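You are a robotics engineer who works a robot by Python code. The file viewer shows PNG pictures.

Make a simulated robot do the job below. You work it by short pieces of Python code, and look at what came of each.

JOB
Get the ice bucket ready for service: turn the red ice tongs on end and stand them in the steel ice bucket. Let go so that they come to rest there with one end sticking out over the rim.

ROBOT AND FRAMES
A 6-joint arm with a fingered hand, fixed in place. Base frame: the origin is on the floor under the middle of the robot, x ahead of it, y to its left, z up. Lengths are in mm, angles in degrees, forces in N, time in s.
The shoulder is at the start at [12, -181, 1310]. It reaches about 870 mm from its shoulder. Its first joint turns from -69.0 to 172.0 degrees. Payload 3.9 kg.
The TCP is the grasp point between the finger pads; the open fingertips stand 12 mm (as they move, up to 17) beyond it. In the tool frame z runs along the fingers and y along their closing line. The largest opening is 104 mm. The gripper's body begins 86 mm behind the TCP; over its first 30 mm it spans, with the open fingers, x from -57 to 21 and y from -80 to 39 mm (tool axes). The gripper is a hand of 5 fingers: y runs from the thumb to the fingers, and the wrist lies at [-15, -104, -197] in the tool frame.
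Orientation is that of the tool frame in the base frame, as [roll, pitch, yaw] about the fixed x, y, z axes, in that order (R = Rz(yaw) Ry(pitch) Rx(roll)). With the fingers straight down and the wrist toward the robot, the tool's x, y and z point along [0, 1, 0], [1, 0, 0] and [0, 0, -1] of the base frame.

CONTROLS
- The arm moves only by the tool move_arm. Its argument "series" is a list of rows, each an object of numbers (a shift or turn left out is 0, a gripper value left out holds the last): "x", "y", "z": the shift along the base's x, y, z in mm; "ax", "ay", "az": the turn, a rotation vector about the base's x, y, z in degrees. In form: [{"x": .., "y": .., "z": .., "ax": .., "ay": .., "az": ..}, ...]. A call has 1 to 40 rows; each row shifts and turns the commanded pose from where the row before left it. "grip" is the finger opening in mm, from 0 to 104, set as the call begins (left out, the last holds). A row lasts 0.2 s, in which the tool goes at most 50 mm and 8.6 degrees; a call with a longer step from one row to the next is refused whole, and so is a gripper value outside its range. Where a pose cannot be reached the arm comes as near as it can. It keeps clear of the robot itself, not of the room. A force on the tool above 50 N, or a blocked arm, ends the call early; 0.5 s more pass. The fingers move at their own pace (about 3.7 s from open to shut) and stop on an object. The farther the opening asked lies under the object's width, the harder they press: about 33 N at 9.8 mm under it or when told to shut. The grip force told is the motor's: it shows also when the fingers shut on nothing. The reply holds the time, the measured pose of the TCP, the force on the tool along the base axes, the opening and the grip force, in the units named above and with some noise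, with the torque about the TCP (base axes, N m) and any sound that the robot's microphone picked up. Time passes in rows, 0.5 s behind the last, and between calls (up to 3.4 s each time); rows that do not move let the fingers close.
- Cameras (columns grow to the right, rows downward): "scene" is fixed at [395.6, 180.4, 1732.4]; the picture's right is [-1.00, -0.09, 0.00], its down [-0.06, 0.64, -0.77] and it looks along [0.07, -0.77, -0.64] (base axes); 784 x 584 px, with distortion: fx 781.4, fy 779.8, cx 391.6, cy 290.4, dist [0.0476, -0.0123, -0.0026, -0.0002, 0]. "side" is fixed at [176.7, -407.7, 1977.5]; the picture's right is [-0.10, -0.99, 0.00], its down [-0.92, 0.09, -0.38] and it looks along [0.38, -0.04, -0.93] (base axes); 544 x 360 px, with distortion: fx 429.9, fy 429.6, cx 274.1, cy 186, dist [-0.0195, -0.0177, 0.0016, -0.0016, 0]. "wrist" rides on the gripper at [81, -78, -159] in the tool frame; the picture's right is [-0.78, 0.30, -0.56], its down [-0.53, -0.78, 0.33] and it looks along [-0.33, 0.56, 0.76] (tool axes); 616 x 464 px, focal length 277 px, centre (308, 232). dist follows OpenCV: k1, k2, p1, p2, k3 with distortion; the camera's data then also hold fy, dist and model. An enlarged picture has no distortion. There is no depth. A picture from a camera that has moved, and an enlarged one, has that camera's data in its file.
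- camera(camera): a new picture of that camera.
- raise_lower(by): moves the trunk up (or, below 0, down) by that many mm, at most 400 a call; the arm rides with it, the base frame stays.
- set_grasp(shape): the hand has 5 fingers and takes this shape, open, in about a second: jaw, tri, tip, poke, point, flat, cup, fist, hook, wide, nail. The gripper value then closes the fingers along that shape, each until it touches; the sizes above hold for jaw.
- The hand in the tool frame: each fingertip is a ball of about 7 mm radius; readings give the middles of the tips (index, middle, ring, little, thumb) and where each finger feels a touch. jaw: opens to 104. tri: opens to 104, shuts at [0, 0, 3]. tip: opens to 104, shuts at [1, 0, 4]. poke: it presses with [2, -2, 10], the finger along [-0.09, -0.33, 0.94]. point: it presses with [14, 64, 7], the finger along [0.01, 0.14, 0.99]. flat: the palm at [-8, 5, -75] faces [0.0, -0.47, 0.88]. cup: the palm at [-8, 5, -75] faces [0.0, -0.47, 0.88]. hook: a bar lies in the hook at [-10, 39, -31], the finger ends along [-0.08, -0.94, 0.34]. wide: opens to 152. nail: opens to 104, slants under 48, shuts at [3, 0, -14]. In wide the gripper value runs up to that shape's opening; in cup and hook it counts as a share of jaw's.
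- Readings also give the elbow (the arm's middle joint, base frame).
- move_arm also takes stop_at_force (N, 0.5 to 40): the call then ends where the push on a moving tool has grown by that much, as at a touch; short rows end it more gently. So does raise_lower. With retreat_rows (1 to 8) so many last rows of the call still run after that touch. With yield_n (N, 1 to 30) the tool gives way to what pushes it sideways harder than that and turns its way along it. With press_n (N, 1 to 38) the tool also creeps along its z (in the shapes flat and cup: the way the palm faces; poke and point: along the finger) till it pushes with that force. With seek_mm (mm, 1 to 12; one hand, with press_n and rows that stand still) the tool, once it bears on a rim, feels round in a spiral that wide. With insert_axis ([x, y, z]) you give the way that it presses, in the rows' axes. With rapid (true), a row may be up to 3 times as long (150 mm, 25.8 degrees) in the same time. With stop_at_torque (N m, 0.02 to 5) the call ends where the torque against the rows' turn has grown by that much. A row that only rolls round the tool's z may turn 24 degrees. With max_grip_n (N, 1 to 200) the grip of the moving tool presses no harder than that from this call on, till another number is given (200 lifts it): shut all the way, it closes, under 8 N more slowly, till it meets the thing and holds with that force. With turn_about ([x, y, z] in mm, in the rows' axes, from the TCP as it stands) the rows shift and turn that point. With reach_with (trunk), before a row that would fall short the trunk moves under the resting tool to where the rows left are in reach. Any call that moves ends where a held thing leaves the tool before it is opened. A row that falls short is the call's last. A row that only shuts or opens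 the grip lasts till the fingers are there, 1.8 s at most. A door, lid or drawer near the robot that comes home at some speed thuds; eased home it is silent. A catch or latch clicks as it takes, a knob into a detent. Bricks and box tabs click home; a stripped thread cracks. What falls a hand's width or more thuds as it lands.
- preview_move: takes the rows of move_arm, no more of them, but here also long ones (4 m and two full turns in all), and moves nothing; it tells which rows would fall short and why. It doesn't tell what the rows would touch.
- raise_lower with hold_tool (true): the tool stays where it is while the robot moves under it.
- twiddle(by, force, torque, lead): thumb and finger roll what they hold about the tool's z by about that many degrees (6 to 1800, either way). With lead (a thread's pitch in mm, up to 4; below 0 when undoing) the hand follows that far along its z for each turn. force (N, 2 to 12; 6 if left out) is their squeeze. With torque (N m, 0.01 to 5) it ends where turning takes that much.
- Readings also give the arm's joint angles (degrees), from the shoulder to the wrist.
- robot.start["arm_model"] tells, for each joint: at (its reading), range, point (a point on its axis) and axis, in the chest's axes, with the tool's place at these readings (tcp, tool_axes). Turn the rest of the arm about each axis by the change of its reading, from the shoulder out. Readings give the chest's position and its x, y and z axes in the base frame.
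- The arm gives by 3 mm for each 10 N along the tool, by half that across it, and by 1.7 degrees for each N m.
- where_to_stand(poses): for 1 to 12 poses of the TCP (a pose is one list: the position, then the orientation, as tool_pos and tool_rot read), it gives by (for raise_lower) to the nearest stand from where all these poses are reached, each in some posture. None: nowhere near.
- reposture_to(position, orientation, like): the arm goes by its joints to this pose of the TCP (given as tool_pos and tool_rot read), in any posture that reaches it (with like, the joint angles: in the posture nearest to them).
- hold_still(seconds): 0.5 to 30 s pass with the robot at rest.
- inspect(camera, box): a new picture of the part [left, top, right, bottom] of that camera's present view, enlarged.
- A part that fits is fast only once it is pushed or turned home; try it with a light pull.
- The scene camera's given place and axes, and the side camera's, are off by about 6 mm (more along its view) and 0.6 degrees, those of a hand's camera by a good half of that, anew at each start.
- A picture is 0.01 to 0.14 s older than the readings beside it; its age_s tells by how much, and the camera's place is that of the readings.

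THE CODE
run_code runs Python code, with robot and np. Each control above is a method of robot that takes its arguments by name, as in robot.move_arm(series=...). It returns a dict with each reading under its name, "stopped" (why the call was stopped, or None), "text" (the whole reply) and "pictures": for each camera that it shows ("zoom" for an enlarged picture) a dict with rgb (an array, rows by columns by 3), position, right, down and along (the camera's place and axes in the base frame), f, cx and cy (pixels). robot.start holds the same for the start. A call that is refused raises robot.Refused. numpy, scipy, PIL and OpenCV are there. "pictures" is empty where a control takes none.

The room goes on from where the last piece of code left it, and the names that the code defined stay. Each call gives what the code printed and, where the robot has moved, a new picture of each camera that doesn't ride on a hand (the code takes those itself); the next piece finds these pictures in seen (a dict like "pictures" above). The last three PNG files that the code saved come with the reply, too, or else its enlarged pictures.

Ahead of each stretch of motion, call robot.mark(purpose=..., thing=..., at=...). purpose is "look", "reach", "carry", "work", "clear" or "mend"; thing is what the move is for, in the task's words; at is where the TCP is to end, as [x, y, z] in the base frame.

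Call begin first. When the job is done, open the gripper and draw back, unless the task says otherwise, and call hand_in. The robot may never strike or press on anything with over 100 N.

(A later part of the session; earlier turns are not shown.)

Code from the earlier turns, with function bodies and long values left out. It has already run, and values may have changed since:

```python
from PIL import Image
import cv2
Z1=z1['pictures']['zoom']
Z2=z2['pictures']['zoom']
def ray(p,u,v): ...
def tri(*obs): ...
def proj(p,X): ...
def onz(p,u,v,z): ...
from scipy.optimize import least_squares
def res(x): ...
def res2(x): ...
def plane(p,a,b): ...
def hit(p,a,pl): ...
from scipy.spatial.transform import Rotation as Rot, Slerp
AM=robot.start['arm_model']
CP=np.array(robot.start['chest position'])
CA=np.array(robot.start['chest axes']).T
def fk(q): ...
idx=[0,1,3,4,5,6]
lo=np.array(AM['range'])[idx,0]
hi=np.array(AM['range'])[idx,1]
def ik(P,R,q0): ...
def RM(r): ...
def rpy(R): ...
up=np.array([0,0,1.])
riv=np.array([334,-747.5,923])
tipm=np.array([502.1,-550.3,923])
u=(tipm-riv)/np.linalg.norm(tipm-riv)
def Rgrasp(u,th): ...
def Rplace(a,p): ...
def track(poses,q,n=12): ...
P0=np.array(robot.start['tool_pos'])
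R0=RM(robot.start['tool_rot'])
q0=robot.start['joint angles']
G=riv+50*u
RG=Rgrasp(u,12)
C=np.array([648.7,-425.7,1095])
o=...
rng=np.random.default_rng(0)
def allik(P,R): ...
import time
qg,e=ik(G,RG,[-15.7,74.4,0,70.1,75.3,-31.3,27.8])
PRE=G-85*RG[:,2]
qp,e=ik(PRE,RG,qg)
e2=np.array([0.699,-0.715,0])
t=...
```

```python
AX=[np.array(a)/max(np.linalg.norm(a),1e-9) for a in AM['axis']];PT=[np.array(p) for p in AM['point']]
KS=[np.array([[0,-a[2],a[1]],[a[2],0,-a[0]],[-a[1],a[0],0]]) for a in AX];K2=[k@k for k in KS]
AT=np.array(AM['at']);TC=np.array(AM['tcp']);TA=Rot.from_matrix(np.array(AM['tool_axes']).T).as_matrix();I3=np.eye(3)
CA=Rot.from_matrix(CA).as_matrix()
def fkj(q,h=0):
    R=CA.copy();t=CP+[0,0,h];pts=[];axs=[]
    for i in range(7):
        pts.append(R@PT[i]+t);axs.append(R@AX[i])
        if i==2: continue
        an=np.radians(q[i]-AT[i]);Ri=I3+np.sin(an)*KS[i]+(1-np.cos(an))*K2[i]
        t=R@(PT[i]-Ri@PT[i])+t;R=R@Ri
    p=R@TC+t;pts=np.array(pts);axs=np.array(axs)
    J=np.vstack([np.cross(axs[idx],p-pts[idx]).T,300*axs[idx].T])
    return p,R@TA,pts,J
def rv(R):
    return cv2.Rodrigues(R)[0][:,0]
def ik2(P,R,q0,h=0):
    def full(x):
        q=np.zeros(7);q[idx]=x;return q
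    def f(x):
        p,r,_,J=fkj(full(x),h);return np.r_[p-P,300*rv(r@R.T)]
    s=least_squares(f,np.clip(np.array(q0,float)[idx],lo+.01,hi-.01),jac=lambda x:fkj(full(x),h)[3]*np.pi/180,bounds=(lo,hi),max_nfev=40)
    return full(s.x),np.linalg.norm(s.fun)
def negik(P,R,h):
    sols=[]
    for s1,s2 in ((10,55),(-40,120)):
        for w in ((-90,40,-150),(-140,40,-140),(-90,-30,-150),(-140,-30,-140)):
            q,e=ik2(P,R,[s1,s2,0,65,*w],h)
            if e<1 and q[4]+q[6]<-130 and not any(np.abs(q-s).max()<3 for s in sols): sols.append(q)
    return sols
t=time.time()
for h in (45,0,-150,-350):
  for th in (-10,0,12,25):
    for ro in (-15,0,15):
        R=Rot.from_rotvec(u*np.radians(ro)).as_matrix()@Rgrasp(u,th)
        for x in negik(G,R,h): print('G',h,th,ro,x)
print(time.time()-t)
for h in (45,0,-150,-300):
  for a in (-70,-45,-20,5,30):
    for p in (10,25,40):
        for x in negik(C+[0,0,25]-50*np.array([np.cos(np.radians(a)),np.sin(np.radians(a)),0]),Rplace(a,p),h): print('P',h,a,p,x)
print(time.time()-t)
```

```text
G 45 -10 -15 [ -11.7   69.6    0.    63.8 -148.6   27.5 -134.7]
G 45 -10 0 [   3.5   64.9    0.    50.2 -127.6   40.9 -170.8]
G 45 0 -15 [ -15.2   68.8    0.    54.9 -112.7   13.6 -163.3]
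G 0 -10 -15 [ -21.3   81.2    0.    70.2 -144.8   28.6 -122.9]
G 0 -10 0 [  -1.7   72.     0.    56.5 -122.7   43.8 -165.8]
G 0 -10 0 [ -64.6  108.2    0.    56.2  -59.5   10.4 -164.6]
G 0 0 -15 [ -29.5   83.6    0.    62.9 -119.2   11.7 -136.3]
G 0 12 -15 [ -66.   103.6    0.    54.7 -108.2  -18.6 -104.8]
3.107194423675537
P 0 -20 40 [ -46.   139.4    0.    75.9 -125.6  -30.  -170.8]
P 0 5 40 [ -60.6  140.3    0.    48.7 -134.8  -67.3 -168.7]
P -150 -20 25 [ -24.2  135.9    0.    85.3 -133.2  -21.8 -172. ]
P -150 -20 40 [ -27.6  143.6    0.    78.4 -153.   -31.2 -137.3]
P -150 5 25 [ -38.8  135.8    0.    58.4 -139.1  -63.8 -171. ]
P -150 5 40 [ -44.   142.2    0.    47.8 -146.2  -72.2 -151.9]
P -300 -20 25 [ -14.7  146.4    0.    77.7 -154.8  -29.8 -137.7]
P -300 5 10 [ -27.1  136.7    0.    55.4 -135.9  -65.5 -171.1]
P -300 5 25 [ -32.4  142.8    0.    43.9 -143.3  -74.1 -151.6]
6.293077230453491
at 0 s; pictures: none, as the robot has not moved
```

```python
def sv(q,h=0):
    J=fkj(q,h)[3];return np.linalg.svd(J)[1][-1]*np.sign(np.linalg.det(J))
def track(poses,q,n=12,h=0):
    out=[]
    for (Pa,Ra),(Pb,Rb) in zip(poses[:-1],poses[1:]):
        sl=Slerp([0,1],Rot.from_matrix([Ra,Rb]))
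        for t in np.linspace(0,1,n+1)[1:]:
            q,e=ik2(Pa+(Pb-Pa)*t,sl(t).as_matrix(),q,h);out.append(np.r_[q,e,sv(q,h)])
    return np.array(out)
print('start',sv(np.array(q0)))
for seed in ([-5.9,69.8,0,43.2,-77,36.5,164.2],[-15.7,74.4,0,70.1,75.3,-31.3,27.8]):
  for h in (0,40):
    for th in (12,18):
      for ro in (-8,0,8):
        R=Rot.from_rotvec(u*np.radians(ro)).as_matrix()@Rgrasp(u,th)
        q,e=ik2(G,R,seed,h);q2,e2_=ik2(G+[0,0,50],R,q,h)
        print(h,th,ro,q,round(e),round(sv(q,h)),'|',q2,round(e2_),round(sv(q2,h)))
for seed in ([24.6,49.9,0,78.8,-96.4,49.8,70.4],[21.9,46.1,0,102.6,62.6,-54.4,-82.1]):
  for a in (-45,-30,-15,0):
    hd=np.array([np.cos(np.radians(a)),np.sin(np.radians(a)),0])
    q,e=ik2(C+[0,0,25]-55*hd,Rplace(a,32),seed);q2,e2_=ik2(C+[0,0,235]-50*hd,Rplace(a,32),q)
    print(a,q,round(e),round(sv(q)),'|',q2,round(e2_),round(sv(q2)))
```

```text
start -11.038514276910366
0 12 -8 [-20.6  72.4   0.   51.7 -58.6  20.1 156.7] 0 32 | [-35.1  83.7   0.   56.4 -34.9  16.3 150.1] 14 0
0 12 0 [ -5.9  69.8   0.   43.2 -77.   36.5 164.2] 0 42 | [-27.8  83.8   0.   51.9 -53.2  29.2 165.2] 0 4
0 12 8 [ 12.   66.2   0.   32.  -93.1  51.4 163.4] 0 39 | [  5.4  73.    0.   39.6 -88.   53.3 169.9] 0 34
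0 18 -8 [-17.7  69.2   0.   48.3 -46.9  24.1 144.8] 0 33 | [-35.6  81.7   0.   56.4 -18.3  18.5 136.2] 10 0
0 18 0 [ -3.6  67.6   0.   38.5 -67.9  39.1 155.9] 0 39 | [-20.7  78.9   0.   47.9 -51.2  34.2 159.5] 0 15
0 18 8 [ 15.   64.8   0.   25.8 -86.5  53.1 157.2] 0 33 | [  6.8  71.6   0.   35.  -81.2  54.4 165. ] 0 32
40 12 -8 [ -9.1  63.6   0.   43.7 -66.5  23.6 150.5] 0 53 | [-25.1  75.3   0.   53.9 -53.1  18.2 156.2] 0 22
40 12 0 [  2.4  63.    0.   35.3 -81.2  36.9 156.6] 0 47 | [ -8.2  71.7   0.   44.8 -75.2  36.1 165.5] 0 39
40 12 8 [ 19.3  60.9   0.   22.1 -95.9  49.1 154.9] 0 33 | [ 10.6  67.5   0.   33.8 -92.2  51.8 164.9] 0 39
40 18 -8 [ -6.2  61.2   0.   39.  -54.7  28.  139.1] 0 47 | [-21.6  71.8   0.   50.7 -42.4  22.5 144.7] 0 26
40 18 0 [  5.7  61.1   0.   29.1 -72.2  40.2 147.7] 0 39 | [ -6.   69.4   0.   40.5 -66.2  38.6 157.4] 0 37
40 18 8 [ 26.3  59.5   0.   11.3 -90.6  51.5 145.6] 0 18 | [ 13.1  66.1   0.   28.1 -85.6  53.4 159.1] 0 34
0 12 -8 [-32.1  78.6   0.   74.5  55.6 -11.6  55.2] 0 -15 | [-35.8  88.3   0.   73.6  75.7 -10.9  45.5] 25 0
0 12 0 [-15.6  74.4   0.   70.1  75.3 -31.3  27.8] 0 -33 | [-31.8  91.3   0.   71.9  97.1 -22.3  27.4] 11 0
0 12 8 [  3.4  67.2   0.   60.5  72.3 -50.9  16.3] 0 -39 | [ -7.   78.2   0.   67.6  82.4 -47.7  22.6] 0 -23
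0 18 -8 [-30.2  80.3   0.   72.5  88.2 -10.   27.4] 0 -17 | [-42.1  98.3   0.   63.  164.  -13.3 -27.9] 14 -4
0 18 0 [-13.8  74.6   0.   66.1  89.7 -30.6  16.7] 0 -35 | [-45.3 102.2   0.   61.8 157.2 -19.6 -15.1] 4 0
0 18 8 [  4.9  67.6   0.   56.1  81.2 -50.2  10.9] 0 -36 | [ -6.1  78.2   0.   63.7  91.6 -46.8  17. ] 0 -24
40 12 -8 [-15.7  66.1   0.   68.7  61.1 -20.6  32.1] 0 -33 | [-42.2  84.1   0.   73.1  38.6  -3.6  80.5] 0 -6
40 12 0 [ -4.9  64.6   0.   63.   69.7 -35.4  19. ] 0 -44 | [-19.8  78.    0.   71.7  78.  -28.9  30.1] 0 -26
40 12 8 [ 10.6  60.5   0.   52.2  67.5 -50.7   9.4] 0 -39 | [  1.6  69.1   0.   62.1  73.8 -50.7  17.8] 0 -37
40 18 -8 [-14.2  67.6   0.   65.2  83.8 -19.7  14.1] 0 -31 | [-39.9  89.    0.   73.4 106.7  -3.4  20.1] 0 -4
40 18 0 [ -2.9  65.2   0.   58.4  83.2 -35.1   9. ] 0 -41 | [-17.5  77.7   0.   67.6  93.  -28.6  17.9] 0 -30
40 18 8 [ 13.5  60.9   0.   46.5  76.2 -50.9   3. ] 0 -32 | [  2.9  69.5   0.   58.   82.8 -49.8  12.5] 0 -35
-45 [  27.9   42.6    0.    94.3 -143.2   56.1  117.7] 0 108 | [  59.    39.7    0.    89.4 -143.4   83.3  112. ] 0 117
-30 [  24.7   49.2    0.    86.4 -114.4   49.    92.6] 0 90 | [  57.7   46.3    0.    82.  -122.1   78.7   97.5] 0 106
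-15 [ 26.2  50.4   0.   75.2 -90.8  55.5  64.1] 0 98 | [  59.9   48.4    0.    70.3 -105.8   81.6   78.5] 0 94
0 [ 35.3  48.2   0.   58.7 -82.4  73.2  42.8] 0 82 | [ 67.9  46.7   0.   52.7 -99.3  92.5  58.7] 0 77
-45 [ 27.2  22.3   0.  105.3  15.7 -66.6 -60.3] 0 -116 | [ 58.3  21.1   0.  100.8  17.9 -93.3 -64.2] 0 -110
-30 [ 22.9  37.8   0.  106.4  43.1 -60.1 -68.8] 0 -99 | [ 55.9  34.8   0.  101.7  44.7 -89.4 -67.7] 0 -95
-15 [ 23.1  49.6   0.  100.   72.9 -56.6 -88.2] 0 -88 | [ 57.   44.4   0.   94.6  68.1 -86.4 -79.5] 0 -86
0 [  31.6   51.6    0.    84.9   93.7  -69.2 -112.3] 0 -80 | [ 64.4  46.1   0.   79.3  82.5 -93.4 -97.1] 0 -77
at 0 s; pictures: none, as the robot has not moved
```

```python
RG=Rot.from_rotvec(u*np.radians(3)).as_matrix()@Rgrasp(u,15)
qg,e=ik2(G,RG,[-5.9,69.8,0,43.2,-77,36.5,164.2]);print(qg,e,sv(qg))
for d in ([0,0,40],[20,20,60],[40,40,100],[50,90,150],[60,140,200]):
    q,e=ik2(G+d,RG,qg);print(d,q,round(e,1),round(sv(q)))
def show(qa,qb,n=10):
    Pa=fkj(qa)[0];Pb=fkj(qb)[0];d=(Pb-Pa)/np.linalg.norm(Pb-Pa)
    for t in np.linspace(0,1,n+1):
        q=np.array(qa)*(1-t)+np.array(qb)*t;p,R,pts,J=fkj(q)
        s_=np.clip((p-Pa)@d,0,np.linalg.norm(Pb-Pa))
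        print(round(t,1),p,'depth',round(p@e2),'off',round(np.linalg.norm(p-Pa-s_*d)),'cam',p+R@[81,-78,-159],'wrist',pts[5],R[:,2]*10,round(sv(q)))
q,e=ik2(G+[40,40,100],RG,qg);show(q0,q)
print();show(q0,[5,70,0,70,-75,55,150])
pv=robot.preview_move(series=[{'x':50}]);print(pv['text'],pv.keys())
```

```text
[  1.4  67.6   0.   37.  -78.6  43.3 160.9] 1.2710574864626038e-13 40.58850400860691
[0, 0, 40] [ -7.4  74.7   0.   43.5 -71.5  42.3 166. ] 0.0 29
[20, 20, 60] [ -9.   77.4   0.   48.6 -72.7  41.8 172. ] 4.7 25
[40, 40, 100] [-34.   94.2   0.   56.2 -44.4  31.1 172. ] 6.5 -18
[50, 90, 150] [-32.9  99.2   0.   57.4 -40.4  36.  172. ] 44.2 -29
[60, 140, 200] [-31.1 104.4   0.   58.6 -36.9  41.1 172. ] 78.1 -38
0.0 [ 215.  -269.5 1324.1] depth 343 off 0 cam [ 136.9 -188.1 1482.8] wrist [ 110.5 -284.  1521.4] [  0.  -0. -10.] -11
0.1 [ 255.6 -244.5 1337.8] depth 354 off 50 cam [ 224.9 -229.7 1529.6] wrist [ 158.9 -313.6 1527.4] [-0.2  4.9 -8.7] -13
0.2 [ 311.5 -243.9 1350.5] depth 392 off 103 cam [ 307.5 -310.2 1533.5] wrist [ 208.1 -346.9 1520.1] [ 1.7  8.  -5.7] -15
0.3 [ 373.8 -271.6 1347.3] depth 455 off 154 cam [ 358.4 -404.2 1489.1] wrist [ 254.2 -383.4 1499.8] [ 5.   8.1 -3.1] -17
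0.4 [ 428.2 -322.1 1320.1] depth 530 off 185 cam [ 365.  -480.6 1414.1] wrist [ 293.6 -422.4 1468.1] [ 8.1  5.5 -2.3] -18
0.5 [ 462.3 -384.  1271. ] depth 598 off 188 cam [ 338.3 -518.6 1337.5] wrist [ 323.4 -463.1 1427.5] [ 9.2  1.5 -3.7] -20
0.6 [ 472.6 -445.6 1210. ] depth 649 off 166 cam [ 306.8 -518.7 1281.3] wrist [ 341.5 -504.7 1381.3] [ 7.6 -1.7 -6.2] -21
0.7 [ 464.9 -500.8 1148.7] depth 683 off 129 cam [ 298.2 -502.1 1249.3] wrist [ 346.9 -546.5 1333.2] [ 4.4 -2.7 -8.6] -21
0.8 [ 448.8 -552.  1094.7] depth 708 off 88 cam [ 320.3 -498.8 1231. ] wrist [ 340.  -587.6 1286.9] [ 1.3 -1.5 -9.8] -21
0.9 [ 430.6 -607.  1051.3] depth 735 off 48 cam [ 357.3 -531.3 1215.1] wrist [ 322.1 -627.2 1245.9] [  0.2   0.7 -10. ] -20
1.0 [ 409.6 -673.2 1021. ] depth 768 off 0 cam [ 380.9 -602.1 1200. ] wrist [ 295.3 -664.4 1213.1] [ 1.3  2.4 -9.6] -18

0.0 [ 215.  -269.5 1324.1] depth 343 off 0 cam [ 136.9 -188.1 1482.8] wrist [ 110.5 -284.  1521.4] [  0.  -0. -10.] -11
0.1 [ 255.9 -247.8 1341.2] depth 356 off 49 cam [ 210.6 -221.9 1528.8] wrist [ 147.7 -308.1 1527.5] [ 0.3  4.3 -9. ] -8
0.2 [ 305.6 -243.5 1358.7] depth 388 off 99 cam [ 279.9 -287.5 1546.7] wrist [ 186.6 -334.4 1525. ] [ 1.9  7.4 -6.5] -4
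0.3 [ 359.6 -259.7 1366.9] depth 437 off 143 cam [ 331.1 -367.9 1526.3] wrist [ 225.3 -362.5 1513.3] [ 4.5  8.2 -3.6] 1
0.4 [ 410.8 -293.2 1357.5] depth 497 off 172 cam [ 354.7 -440.8 1471.5] wrist [ 262.1 -391.9 1492.4] [ 7.2  6.7 -1.8] 7
0.5 [ 451.5 -336.4 1327.2] depth 556 off 180 cam [ 351.  -487.2 1398.6] wrist [ 295.2 -422.2 1462.4] [ 9.2  3.6 -1.7] 13
0.6 [ 476.7 -380.2 1278.9] depth 605 off 166 cam [ 330.9 -499.5 1328.4] wrist [ 322.7 -452.8 1424.1] [ 9.4  0.4 -3.4] 20
0.7 [ 486.2 -417.2 1219.8] depth 638 off 134 cam [ 312.2 -484.3 1276.1] wrist [ 342.8 -483.3 1378.4] [ 7.8 -1.6 -6.1] 26
0.8 [ 483.9 -445.1 1157.6] depth 657 off 91 cam [ 310.6 -459.6 1245.2] wrist [ 354.1 -513.  1326.7] [ 5.  -1.7 -8.5] 33
0.9 [ 475.7 -466.9 1097.8] depth 666 off 45 cam [ 331.4 -447.2 1227. ] wrist [ 355.2 -541.5 1270.9] [ 2.3  0.1 -9.7] 39
1.0 [ 465.4 -489.2 1041.5] depth 675 off 0 cam [ 365.7 -463.7 1206.9] wrist [ 345.3 -568.2 1213. ] [ 0.9  2.9 -9.5] 45
every row is in reach
fingertips at the last pose, as now bent (base frame): [[324.0, -265.0, 1322.0], [325.0, -282.0, 1321.0], [325.0, -299.0, 1325.0], [323.0, -314.0, 1344.0], [207.0, -271.0, 1323.0]] dict_keys(['stopped', 'text', 'every row is in reach', 'fingertips at the last pose, as now bent (base frame)', 'pictures'])
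at 0 s; pictures: scene, side
```

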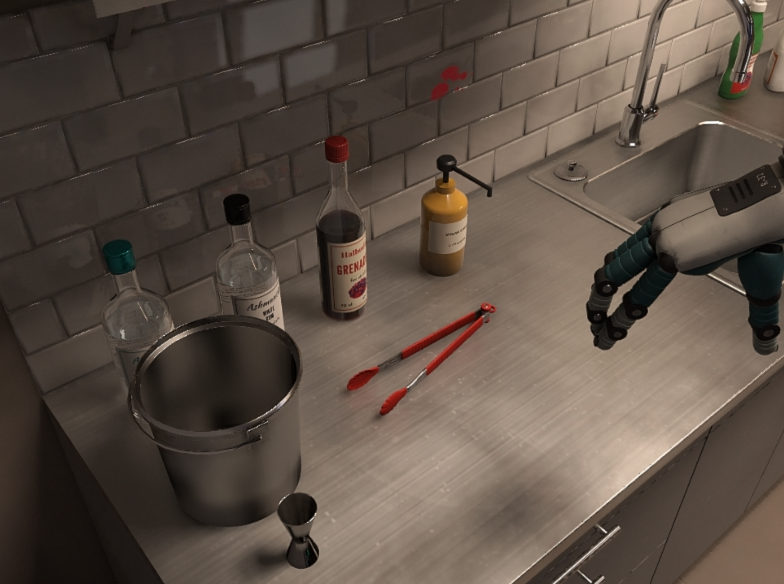

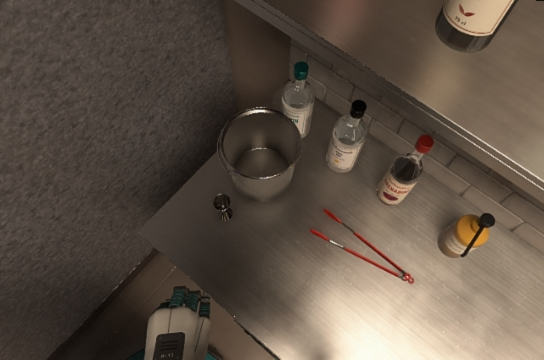

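```python
# hand as spheres in the tool frame
def handpts(w=104):
    k=w/2+7
    return [([6,k,3],9),([-11,k,4],9),([-28,k,0],9),([-43,k,-19],9),([0,-k,2],9),([10,62,-35],12),([-45,60,-45],12),([8,25,-95],18),([-42,25,-95],18),([0,-55,-50],16),([-15,-45,-120],45),([-15,-104,-197],50),([81,-78,-159],30)]
cyl={'bucket':(648.7,-425.7,100,1095),'gin':(786,-530,42,1185),'rum':(672,-644,42,1182),'gren':(557,-753,38,1214),'pump':(409,-886,42,1120),'spout':(345,-826,12,1115),'jig':(545,-316,24,1003)}
def clear(X,r,skip=()):
    d={}
    for n,(x,y,rr,zt) in cyl.items():
        if n in skip: continue
        a=np.hypot(X[0]-x,X[1]-y)-rr;b=X[2]-zt
        d[n]=(np.hypot(max(a,0),max(b,0)) if max(a,b)>0 else max(a,b))-r
    a=745-X@e2;b=1505-X[2];d['shelf']=(np.hypot(max(a,0),max(b,0)) if max(a,b)>0 else max(a,b))-r
    n=min(d,key=d.get);return round(d[n]),n
def hclear(p,R,w=104,skip=()):
    return min(clear(p+R@np.array(x,float),r,skip) for x,r in handpts(w))
RPRE=Rot.from_rotvec(u*np.radians(8)).as_matrix()@Rgrasp(u,20)
PRE=G+[10,8,70]
qp,e=ik2(PRE,RPRE,qg);print(PRE,rpy(RPRE),qp,e,sv(qp))
show(q0,qp)
poses=[]
for t in np.linspace(0,1,21):
    q=np.array(q0)*(1-t)+qp*t;p,R,_,_=fkj(q);poses.append((p+(P0-fkj(np.array(q0))[0])*(1-t),R))
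print([hclear(*x) for x in poses])
def rows_of(poses):
    rows=[]
    for (Pa,Ra),(Pb,Rb) in zip(poses[:-1],poses[1:]):
        d=Pb-Pa;a=np.degrees(Rot.from_matrix(Rb@Ra.T).as_rotvec())
        rows.append(dict(zip(['x','y','z','ax','ay','az'],[float(v) for v in np.r_[d,a]])))
    return rows
poses[0]=(P0,R0)
rows=rows_of(poses+[(G,RG)])
print(sum(np.linalg.norm([r['ax'],r['ay'],r['az']]) for r in rows))
print(robot.preview_move(series=rows)['text'])
print(track([(PRE,RPRE),(G,RG)],qp,4))
```

```text
[ 376.4 -701.4  993. ] [-171.5  -19.8   46.7] [  5.8  73.3   0.   37.7 -79.2  55.2 168.1] 3.410605131648481e-13 29.969286801260978
0.0 [ 215.  -269.5 1324.1] depth 343 off 0 cam [ 136.9 -188.1 1482.8] wrist [ 110.5 -284.  1521.4] [  0.  -0. -10.] -11
0.1 [ 266.1 -257.5 1354. ] depth 370 off 60 cam [ 222.3 -239.4 1542.9] wrist [ 153.8 -320.9 1536.8] [ 0.6  4.8 -8.7] -8
0.2 [ 328.2 -272.7 1380.9] depth 424 off 127 cam [ 297.5 -332.2 1563.7] wrist [ 198.3 -362.9 1539.1] [ 2.9  7.7 -5.7] -4
0.3 [ 392.  -317.  1390.3] depth 501 off 189 cam [ 343.4 -438.5 1534.5] wrist [ 241.1 -408.7 1527.8] [ 6.1  7.5 -2.7] 2
0.4 [ 445.1 -382.5 1372.8] depth 585 off 230 cam [ 352.  -525.6 1466.4] wrist [ 279.  -456.7 1503. ] [ 8.8  4.5 -1.3] 8
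0.5 [ 477.6 -455.6 1327.6] depth 660 off 240 cam [ 332.3 -571.8 1385.3] wrist [ 309.  -505.7 1465.9] [ 9.7  0.4 -2.3] 14
0.6 [ 485.9 -522.8 1262.8] depth 713 off 219 cam [ 306.7 -577.  1316.4] wrist [ 328.2 -554.1 1418.4] [ 8.3 -2.8 -4.9] 20
0.7 [ 473.9 -576.9 1189.9] depth 744 off 175 cam [ 297.4 -562.  1270.7] wrist [ 334.4 -600.3 1363.2] [ 5.2 -3.7 -7.7] 25
0.8 [ 449.3 -619.3 1118.4] depth 757 off 121 cam [ 312.6 -556.8 1242.2] wrist [ 326.1 -643.  1303.6] [ 2.  -2.1 -9.6] 28
0.9 [ 417.3 -657.9 1052.6] depth 762 off 63 cam [ 339.6 -584.7 1215.5] wrist [ 302.5 -680.8 1243.3] [ 0.5  0.9 -9.9] 30
1.0 [ 376.4 -701.4  993. ] depth 765 off 0 cam [ 350.5 -650.8 1179.2] wrist [ 263.9 -712.7 1186. ] [ 1.2  3.5 -9.3] 30
[(339, 'shelf'), (322, 'shelf'), (304, 'shelf'), (280, 'shelf'), (253, 'shelf'), (209, 'shelf'), (158, 'shelf'), (118, 'shelf'), (97, 'shelf'), (102, 'shelf'), (120, 'shelf'), (104, 'shelf'), (97, 'shelf'), (100, 'shelf'), (106, 'bucket'), (102, 'bucket'), (89, 'gren'), (54, 'gren'), (45, 'gren'), (62, 'gren'), (18, 'spout')]
415.508539586334
would fall short: row 21 (row 21: joint 1 at its end (1 is at the shoulder); short by 8.0 mm and 1.0 degrees; another posture of the arm reaches the last pose; with reach_with the robot looks for a place from which the rows are in reach)
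fingertips at the last pose, as now bent (base frame): [[415.0, -738.0, 920.0], [406.0, -751.0, 915.0], [394.0, -764.0, 915.0], [381.0, -778.0, 929.0], [323.0, -666.0, 926.0]]
[[  3.7  72.2   0.   38.  -78.4  51.9 166.6   0.   32.2]
 [  2.3  70.9   0.   38.1 -78.2  48.8 165.    0.   34.9]
 [  1.6  69.4   0.   37.7 -78.3  46.  163.1   0.   37.7]
 [  1.4  67.6   0.   37.  -78.6  43.3 160.9   0.   40.6]]
at 0 s; pictures: scene, side
```

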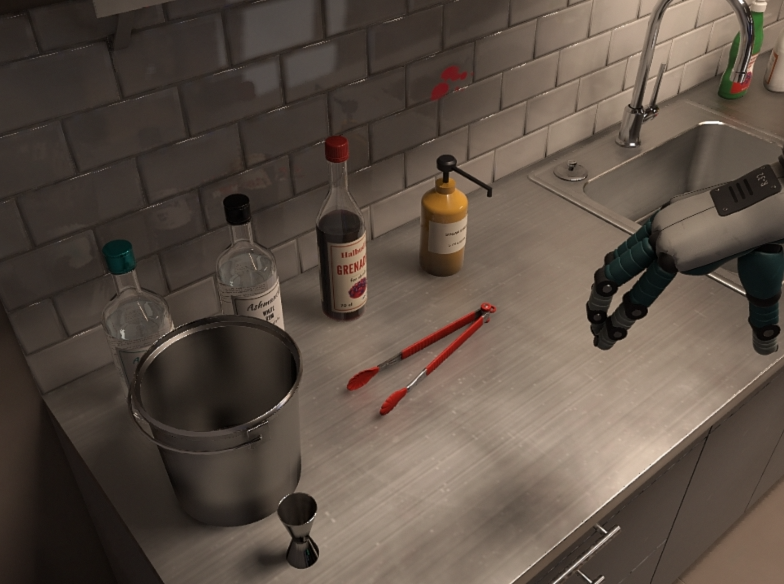

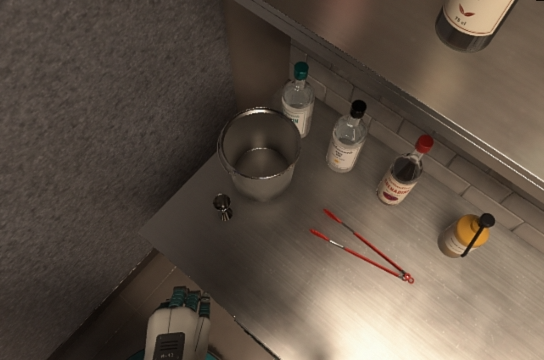

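```python
cyl.pop('spout',None)
_clear=clear
def clear(X,r,skip=()):
    a=np.array([339,-820.5,1100]);b=np.array([409,-886,1110]);t=np.clip((X-a)@(b-a)/((b-a)@(b-a)),0,1)
    return min(_clear(X,r,skip),(round(np.linalg.norm(X-a-t*(b-a))-12-r),'spout'))
for th,ro,d in ((15,6,35*u+[0,0,55]),(18,6,35*u+[0,0,55]),(18,8,45*u+[0,0,60]),(20,6,40*u+[0,0,55])):
    R=Rot.from_rotvec(u*np.radians(ro)).as_matrix()@Rgrasp(u,th)
    q,e=ik2(G+d,R,qg);print(th,ro,d,q,round(e),round(sv(q)),hclear(G+d,R,60))
print(hclear(G,RG,60))
RPRE=Rot.from_rotvec(u*np.radians(6)).as_matrix()@Rgrasp(u,20);PRE=G+40*u+[0,0,55]
qp,e=ik2(PRE,RPRE,qg)
def dev(qa,qb,n=10):
    Ps=np.array([fkj(np.array(qa)*(1-t)+np.array(qb)*t)[0] for t in np.linspace(0,1,n+1)])
    L=np.linalg.norm(Ps[-1]-Ps[0]);d=(Ps[-1]-Ps[0])/L
    s_=np.clip((Ps-Ps[0])@d,0,L)
    return np.linalg.norm(Ps-Ps[0]-s_[:,None]*d,axis=1).max(),np.linalg.norm(np.diff(Ps,axis=0),axis=1).sum(),Ps[-1]
c=[]
for k in range(3000):
    q=np.array([rng.uniform(-20,15),rng.uniform(68,84),0,rng.uniform(45,90),rng.uniform(-95,-45),rng.uniform(30,70),rng.uniform(130,166)])
    p,R,_,_=fkj(q)
    if p[2]<1030 or sv(q)<24: continue
    dv,L,p=dev(q0,q)
    if dv>185: continue
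    an=np.degrees(np.linalg.norm(rv(R@RPRE.T)))
    c.append((L+np.linalg.norm(p-PRE)+3*an,dv,an,p,q))
c.sort(key=lambda x:x[0])
for x in c[:8]: print(round(x[0]),round(x[1]),round(x[2]),x[3],x[4],round(sv(x[4])))
```

```text
15 6 [22.7 26.6 55. ] [  3.6  72.6   0.   43.6 -84.7  50.6 172. ] 8 37 (56, 'spout')
18 6 [22.7 26.6 55. ] [  0.5  73.2   0.   44.2 -79.4  49.  172. ] 3 34 (55, 'spout')
18 8 [29.2 34.2 60. ] [  9.   70.8   0.   40.9 -86.9  55.  172. ] 8 38 (61, 'spout')
20 6 [25.9 30.4 55. ] [ -0.   73.    0.   44.4 -77.3  48.6 172. ] 2 34 (58, 'spout')
(46, 'pump')
880 181 29 [ 426.3 -542.8 1031.8] [ -3.1  73.7   0.   58.5 -57.7  57.9 159.2] 29
881 174 34 [ 430.4 -532.9 1056.6] [  5.4  76.6   0.   66.6 -80.3  63.8 164.9] 31
883 165 38 [ 399.8 -507.1 1038.9] [ -4.3  76.1   0.   62.6 -58.7  66.2 157.7] 24
894 184 35 [ 436.  -581.8 1079.5] [  8.3  77.    0.   58.  -74.4  62.7 152.6] 27
901 170 35 [ 448.8 -508.3 1050. ] [ -0.9  77.8   0.   72.5 -75.9  52.6 165.5] 26
903 179 30 [ 460.1 -526.6 1043.3] [ -1.9  76.2   0.   69.4 -72.5  47.4 164.9] 30
903 171 44 [ 402.9 -514.2 1043.2] [  2.7  75.4   0.   64.  -71.3  70.  153.1] 30
904 171 43 [ 404.  -513.4 1043.1] [ -0.1  72.6   0.   57.9 -56.6  69.7 149.2] 31
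at 0 s; pictures: none, as the robot has not moved
```

```python
from scipy.optimize import minimize
from scipy.interpolate import CubicSpline, PchipInterpolator
TH=16
G=riv+42*u;G[2]=929
RG=Rot.from_rotvec(u*np.radians(3)).as_matrix()@Rgrasp(u,TH)
qg,e=ik2(G,RG,qg);print('grasp',G,qg,e,sv(qg))
def softik(P,R,q,q7max=165,svmin=28):
    def f(x):
        q=np.zeros(7);q[idx]=x;p,r,_,_=fkj(q);return np.r_[(p-P)*5,100*rv(r@R.T),3*max(0,svmin-sv(q))]
    h2=hi.copy();h2[5]=q7max
    s=least_squares(f,np.clip(q[idx],lo+.1,h2-.1),bounds=(lo,h2));q=np.zeros(7);q[idx]=s.x;return q
qp=softik(G+15*u+[0,0,55],RG,qg);PRE,RPRE,_,_=fkj(qp);print('pre',PRE,qp,sv(qp),np.degrees(rv(RG.T@RPRE)),hclear(PRE,RPRE,60))
qv=np.array([2,75.5,0,59,-70,60,160.]);PV,RV,_,_=fkj(qv);print('via',PV,rpy(RV),sv(qv),dev(q0,qv,30))
print([hclear(*fkj(np.array(q0)*(1-t)+qv*t)[:2]) for t in np.linspace(0,1,16)])
print(track([(PV,RV),(PRE,RPRE),(G,RG)],qv,5))
dT=np.array([np.cos(np.radians(TH)),0,np.sin(np.radians(TH))]);LT=220
a=-30;L=17;hd=np.array([np.cos(np.radians(a)),np.sin(np.radians(a)),0]);RP=Rplace(a,TH+L)
T=C-15*hd;T[2]=912;PP=T-LT*RP@dT
qpl,e=ik2(PP,RP,[24.7,49.2,0,86.4,-114.4,49,92.6]);print('place',PP,qpl,e)
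PO=PP+[0,0,210];qo,e=ik2(PO,RP,qpl);print('over',PO,qo,e,hclear(PO,RP,25))
for t in np.linspace(0,1,11):
    q=qp*(1-t)+qo*t;p,R,_,_=fkj(q);tp=p+LT*R@dT;print(p,tp,clear(tp,15),hclear(p,R,25),round(sv(q)))
```

```text
grasp [ 361.2 -715.5  929. ] [  1.2  68.2   0.   35.5 -75.6  44.2 158.5] 1.2710574864626038e-13 37.500082960314316
pre [ 371.1 -704.2  983.9] [ -2.2  75.    0.   41.4 -73.3  49.1 165. ] 27.604163218752323 [ 2.6  0.7 -1.4] (31, 'spout')
via [ 427.5 -562.  1042.2] [-175.5  -23.7   76.1] 29.097026161868403 (np.float64(185.6335414498387), np.float64(651.1153016990203), array([ 427.5, -562. , 1042.2]))
[(343, 'shelf'), (327, 'shelf'), (311, 'shelf'), (283, 'shelf'), (229, 'shelf'), (172, 'shelf'), (136, 'shelf'), (136, 'shelf'), (153, 'shelf'), (134, 'shelf'), (128, 'shelf'), (99, 'bucket'), (68, 'bucket'), (56, 'bucket'), (73, 'bucket'), (95, 'gren')]
[[ -4.3  78.2   0.   57.3 -65.2  54.9 160.1   0.   21.2]
 [ -8.8  79.6   0.   54.8 -62.1  51.  160.5   0.   16.7]
 [ -9.6  79.2   0.   51.4 -62.9  49.1 161.8   0.   17.7]
 [ -7.   77.4   0.   46.9 -67.2  48.8 163.6   0.   22.5]
 [ -2.2  75.    0.   41.4 -73.3  49.1 165.    0.   27.6]
 [ -1.8  73.7   0.   40.5 -73.8  48.  164.    0.   30. ]
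 [ -1.3  72.4   0.   39.5 -74.3  47.  162.8   0.   32.3]
 [ -0.6  71.    0.   38.3 -74.7  46.1 161.6   0.   34.3]
 [  0.3  69.6   0.   37.  -75.2  45.1 160.1   0.   36.1]
 [  1.2  68.2   0.   35.5 -75.6  44.2 158.5   0.   37.5]]
place [ 691.4 -450.4 1122.4] [  47.    37.8    0.    53.1 -114.5   52.6   68. ] 3.779125595109386e-12
over [ 691.4 -450.4 1332.4] [  74.6   37.3    0.    49.1 -129.9   72.9   77.4] 5.084229945850415e-13 (32, 'shelf')
[ 371.1 -704.2  983.9] [ 507.8 -531.9  987.1] (61, 'bucket') (31, 'spout') 28
[ 397.9 -680.7  982.6] [ 502.5 -487.2  977.8] (44, 'bucket') (62, 'gren') 37
[ 429.7 -656.4  987.4] [ 499.2 -448.3  970.7] (36, 'bucket') (42, 'gren') 45
[ 465.5 -631.6  999.5] [ 498.9 -416.7  966.1] (35, 'bucket') (27, 'gren') 52
[ 503.9 -606.4 1019.9] [ 502.7 -393.5  964.6] (35, 'bucket') (53, 'gren') 59
[ 543.3 -581.1 1049.2] [ 511.9 -379.2  967.6] (30, 'bucket') (26, 'rum') 65
[ 582.  -555.6 1088. ] [ 527.1 -373.8  976.9] (17, 'bucket') (19, 'bucket') 70
[ 618.1 -529.9 1136.1] [ 548.4 -376.6  994.6] (-3, 'bucket') (31, 'bucket') 74
[ 649.7 -503.9 1193.5] [ 575.1 -386.1 1023.3] (-31, 'bucket') (65, 'gin') 78
[ 674.7 -477.4 1259.3] [ 605.2 -400.7 1065.2] (-45, 'bucket') (69, 'shelf') 81
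[ 691.4 -450.4 1332.4] [ 635.7 -418.2 1122. ] (12, 'bucket') (32, 'shelf') 84
at 0 s; pictures: none, as the robot has not moved
```

```python
robot.mark(purpose='reach',thing='red ice tongs',at=[float(v) for v in G])
try:
    r=robot.reposture_to(position=[float(v) for v in PV],orientation=[float(v) for v in rpy(RV)],like=[float(v) for v in qv])
    print(r['text'])
    WV=robot.camera(camera='wrist')['pictures']['wrist']
    Image.fromarray(WV['rgb']).resize((1232,928),Image.LANCZOS).save('w.png')
except robot.Refused as ex: print('refused',ex)
```

```text
t: 8.0
tool_pos: [426.5, -561.9, 1042.0]
tool_rot: [-175.2, -23.8, 75.9]
force: [0.5, -0.3, 0.4]
ft_torque: [-0.01, -0.04, -0.01]
width: 103.8
gripper_force: 0.1
shape: jaw
fingertips: [[6.1, 57.8, 3.0], [-10.7, 59.3, 3.8], [-27.4, 58.5, 0.7], [-42.6, 56.7, -18.7], [-0.3, -58.7, 1.5]]
joint angles: [-0.9, 77.4, 0.0, 61.2, -67.6, 58.1, 161.1]
elbow: [38.6, -501.9, 1236.2]
trunk travel left (down, up): [-412.0, 45.0]
chest position: [-28.3, -6.3, 1309.4]
chest axes: [[1.0, 0.0, -0.0064], [0.0, 1.0, 0.0047], [0.0064, -0.0047, 1.0]]
at 8 s; pictures: scene, side, w.png
```

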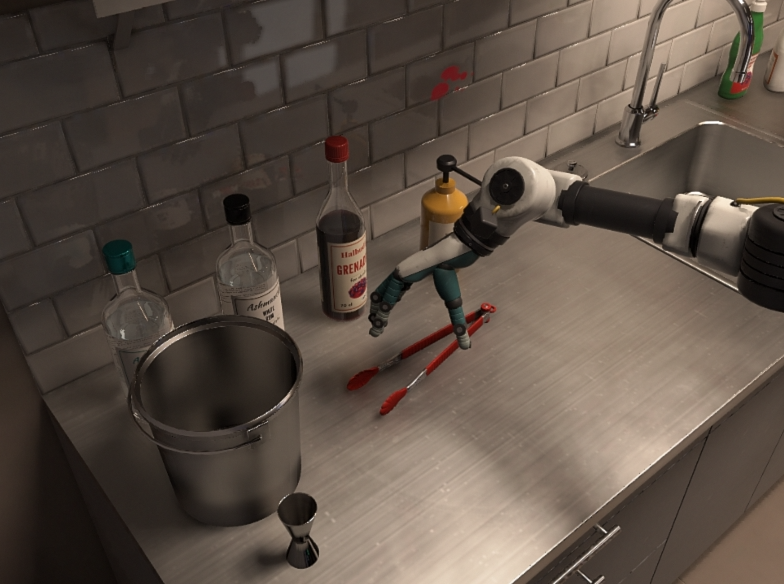

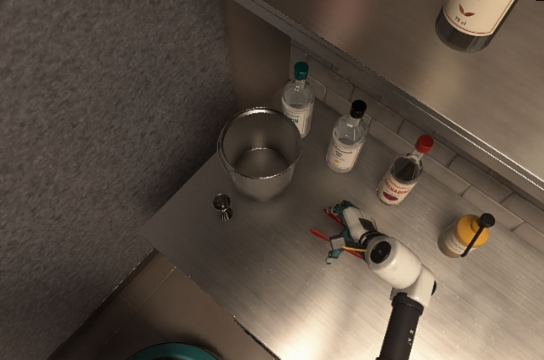

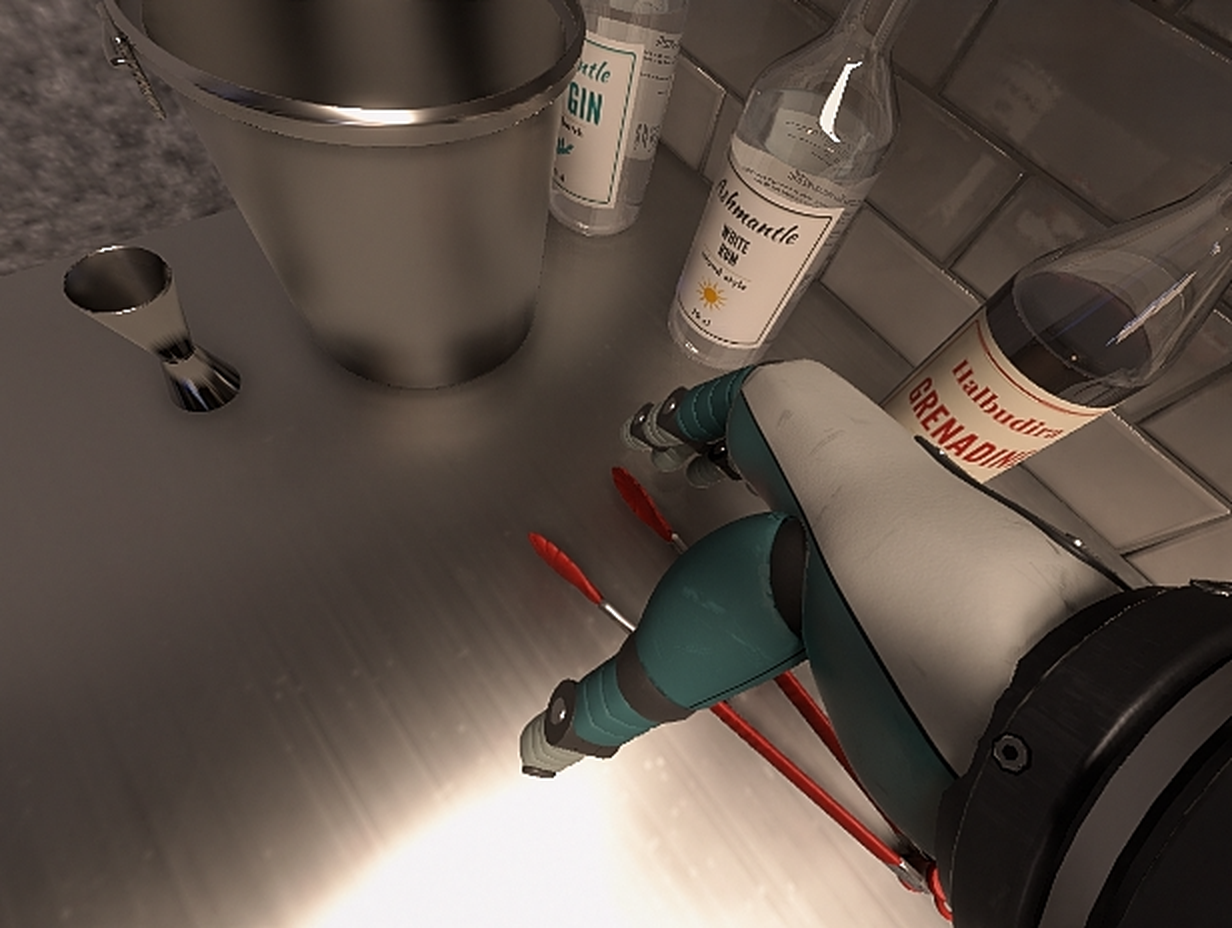

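```python
def state(r): return np.array(r['tool_pos']),RM(r['tool_rot']),np.array(r['joint angles'])
Pc,Rc,qc=state(r)
pm,Rm,_,_=fkj(qc);OFF=Pc-pm;print('model off',OFF,np.degrees(rv(Rc@Rm.T)),sv(qc))
def tipsW(r):
    P,R,_=state(r);return P+np.array(r['fingertips'])@R.T
def overlay(p,pts,name,rad=7,sc=1,gam=0.7):
    im=np.clip((p['rgb']/255.)**gam*255,0,255).astype(np.uint8)
    im=cv2.resize(im,None,fx=sc,fy=sc,interpolation=cv2.INTER_CUBIC)
    for X in pts:
        uv=proj(p,X)[0]*sc;rr=rad*p['f']/((X-p['position'])@p['along'])*sc
        cv2.circle(im,(int(round(uv[0])),int(round(uv[1]))),int(round(rr)),(0,255,0),1,cv2.LINE_AA)
    Image.fromarray(im).save(name)
Za=robot.inspect(camera='scene',box=[355,265,495,370])['pictures']['zoom']
Zb=robot.inspect(camera='side',box=[290,195,405,270])['pictures']['zoom']
overlay(Za,tipsW(r),'a.png',sc=1.5);overlay(Zb,tipsW(r),'b.png',sc=2)
TP=np.array([[333.6,-747.8,939.2],[527.5,-571.8,923.3],[476.7,-528.9,922.2],[487.8,-611.8,926.9],[443.7,-574.1,927.5],[338.9,-729.1,933]])
overlay(WV,list(tipsW(r))+list(TP),'c.png',rad=3,sc=2)
print(tri((Z1,90,418),(Z2,144,63),(WV,616/2,469/2)),tri((Z1,218,520),(Z2,99,129),(WV,531/2,535/2)))
```

```text
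model off [-0.7 -5.8 -4. ] [ 0.2  0.2 -0.1] 24.056275608573173
(array([ 528.2, -573.1,  922.5]), [0.5710923748677199, 2.076196790383243, 1.7475880585286967]) (array([ 477.3, -529.8,  921.2]), [0.3009643261199978, 1.4876987717947328, 1.2065387581033844])
at 8 s; pictures: a.png, b.png, c.png
```

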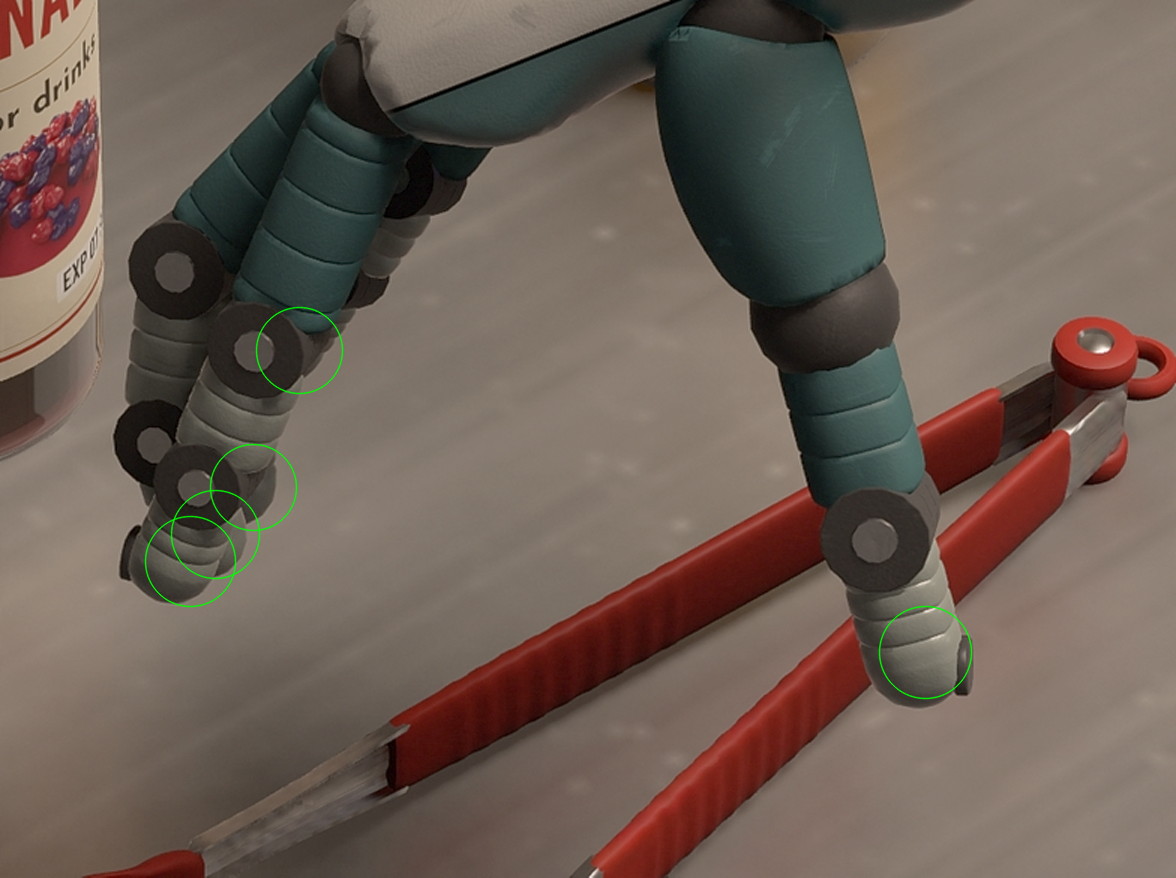

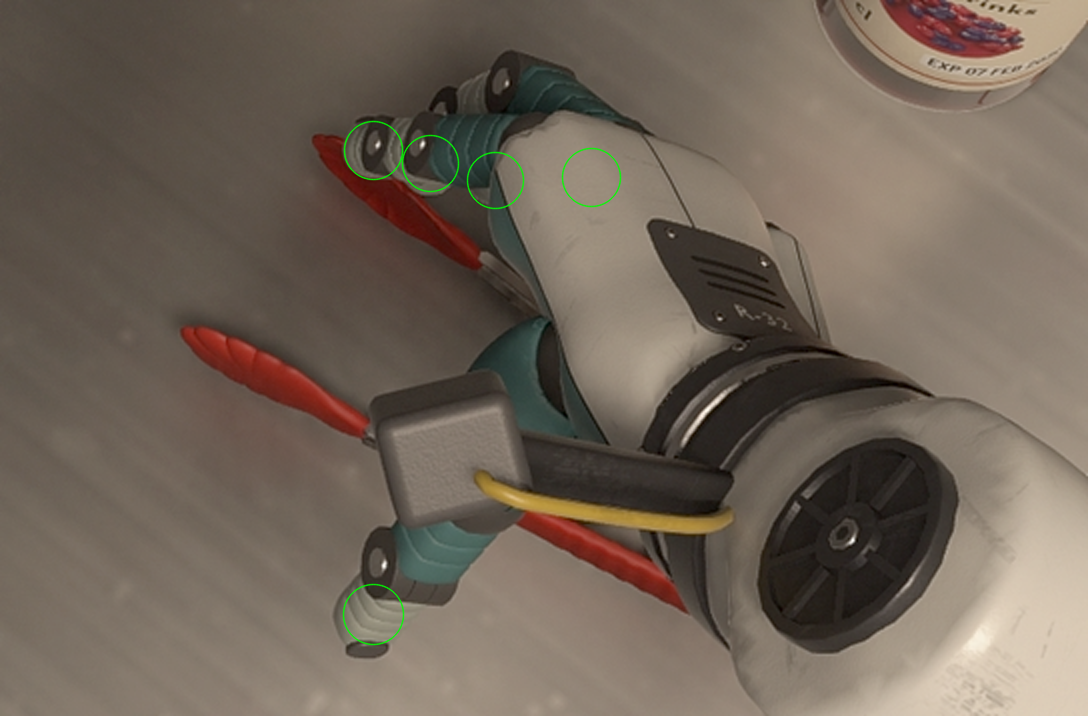

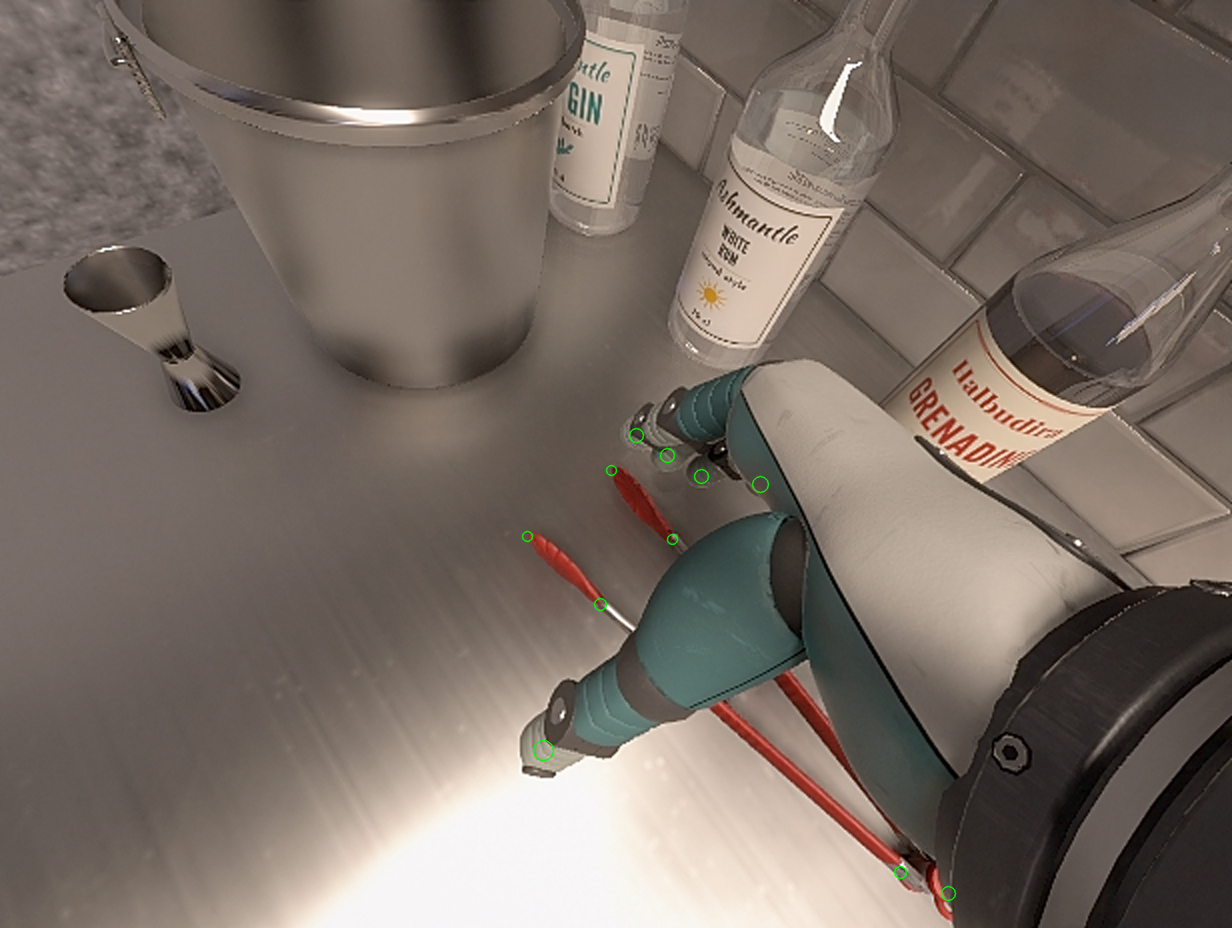

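```python
CP=CP+OFF
G=riv+42*u+[-0.7,-0.5,0];G[2]=930
qg,e=ik2(G,RG,qg);print('grasp',G,qg,e,sv(qg))
qp=softik(G+16*u+[0,0,42],RG,qg);PRE,RPRE,_,_=fkj(qp);print('pre',PRE,qp,sv(qp),np.degrees(rv(RG.T@RPRE)),hclear(PRE,RPRE,56))
def ease(n): 
    t=np.linspace(0,1,n+1);return t*t*(3-2*t)
qs=[qc*(1-t)+qp*t for t in ease(11)]
poses=[fkj(q)[:2] for q in qs];poses[0]=(PV,RV)
for i,(q,x) in enumerate(zip(qs,poses)): print(x[0],round(sv(q)),hclear(*x,max(54,104-5.6*i)))
rows1=rows_of(poses)
print(robot.preview_move(series=rows_of(poses+[(G,RG)]))['text'])
```

```text
grasp [ 360.5 -716.   930. ] [ -3.   69.9   0.   39.1 -73.2  42.7 161. ] 3.457650183405701e-13 36.891174568272994
pre [ 371.  -703.9  971.9] [ -5.3  75.1   0.   43.3 -70.8  46.6 165. ] 27.67799619929406 [ 2.3  0.9 -1.7] (39, 'spout')
[ 427.5 -562.  1042.2] 24 (95, 'gren')
[ 426.  -565.2 1040.3] 24 (94, 'gren')
[ 424.5 -574.3 1035.7] 25 (88, 'gren')
[ 421.7 -587.9 1028.8] 25 (80, 'gren')
[ 417.4 -604.9 1020.3] 26 (75, 'gren')
[ 411.3 -623.7 1010.8] 26 (73, 'gren')
[ 403.8 -643.2 1001.2] 27 (74, 'gren')
[ 395.2 -661.9  992. ] 27 (70, 'spout')
[ 386.5 -678.5  984. ] 27 (56, 'spout')
[ 378.7 -691.9  977.6] 28 (46, 'spout')
[ 373.1 -700.7  973.4] 28 (41, 'spout')
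[ 371.  -703.9  971.9] 28 (39, 'spout')
every row is in reach
fingertips at the last pose, as now bent (base frame): [[409.0, -748.0, 926.0], [399.0, -761.0, 920.0], [388.0, -774.0, 919.0], [374.0, -788.0, 933.0], [316.0, -677.0, 931.0]]
at 8 s; pictures: scene, side
```

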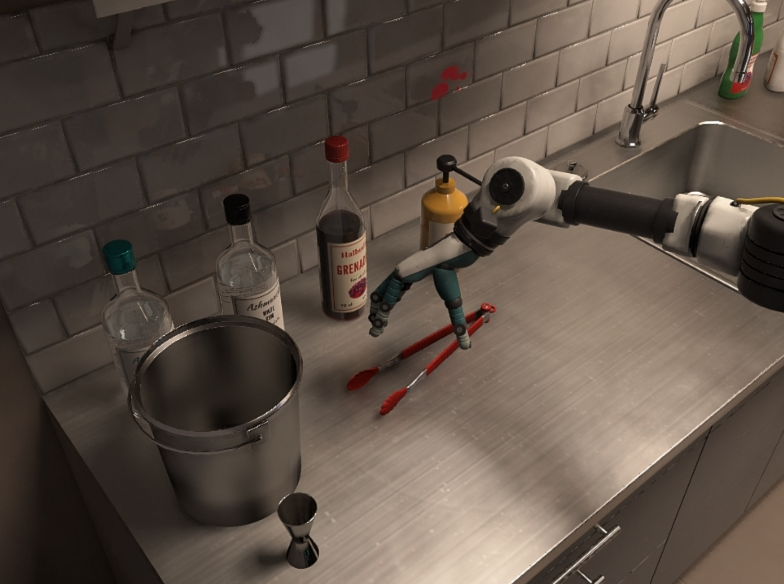

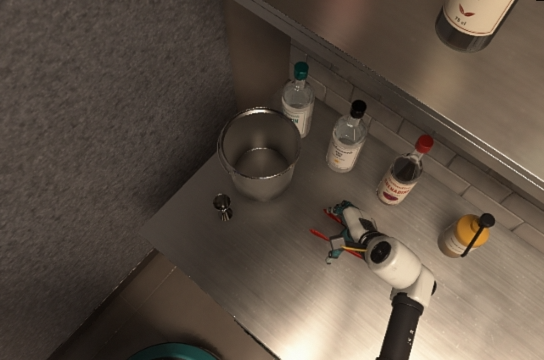

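```python
robot.mark(purpose='reach',thing='red ice tongs',at=[float(v) for v in G])
r=robot.move_arm(series=rows1,grip=50);print(r['text'])
print(PRE,rpy(RPRE));print(tipsW(r))
Za=robot.inspect(camera='scene',box=[400,235,540,340])['pictures']['zoom']
Zb=robot.inspect(camera='side',box=[340,225,455,300])['pictures']['zoom']
WP=robot.camera(camera='wrist')['pictures']['wrist']
overlay(Za,tipsW(r),'a.png',sc=1.5);overlay(Zb,tipsW(r),'b.png',sc=2);overlay(WP,list(tipsW(r))+list(TP),'c.png',rad=3,sc=2)
```

```text
t: 11.3
tool_pos: [371.0, -704.6, 971.6]
tool_rot: [-174.8, -17.0, 50.5]
force: [0.3, 0.0, -0.3]
ft_torque: [-0.04, -0.03, 0.01]
width: 50.3
gripper_force: 0.1
shape: jaw
fingertips: [[6.1, 32.3, 4.7], [-10.7, 31.9, 3.8], [-26.3, 33.3, -0.1], [-42.2, 33.1, -12.4], [0.8, -33.0, 3.1]]
joint angles: [-5.4, 75.3, 0.0, 43.4, -70.9, 46.8, 165.1]
elbow: [32.5, -500.9, 1222.5]
joints allow a turn about the tool's z of: [0.0, -20.0]
trunk travel left (down, up): [-412.0, 45.0]
chest position: [-28.5, -6.7, 1309.3]
chest axes: [[1.0, 0.0, -0.0062], [0.0, 1.0, 0.005], [0.0062, -0.005, 1.0]]
[ 371.  -703.9  971.9] [-175.1  -17.    50.4]
[[ 400.6 -718.6  966.1]
 [ 390.  -731.   962.1]
 [ 381.1 -744.4  961.1]
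 [ 369.9 -759.5  968.2]
 [ 345.9 -682.9  971.7]]
at 11 s; pictures: scene, side, a.png, b.png, c.png
```

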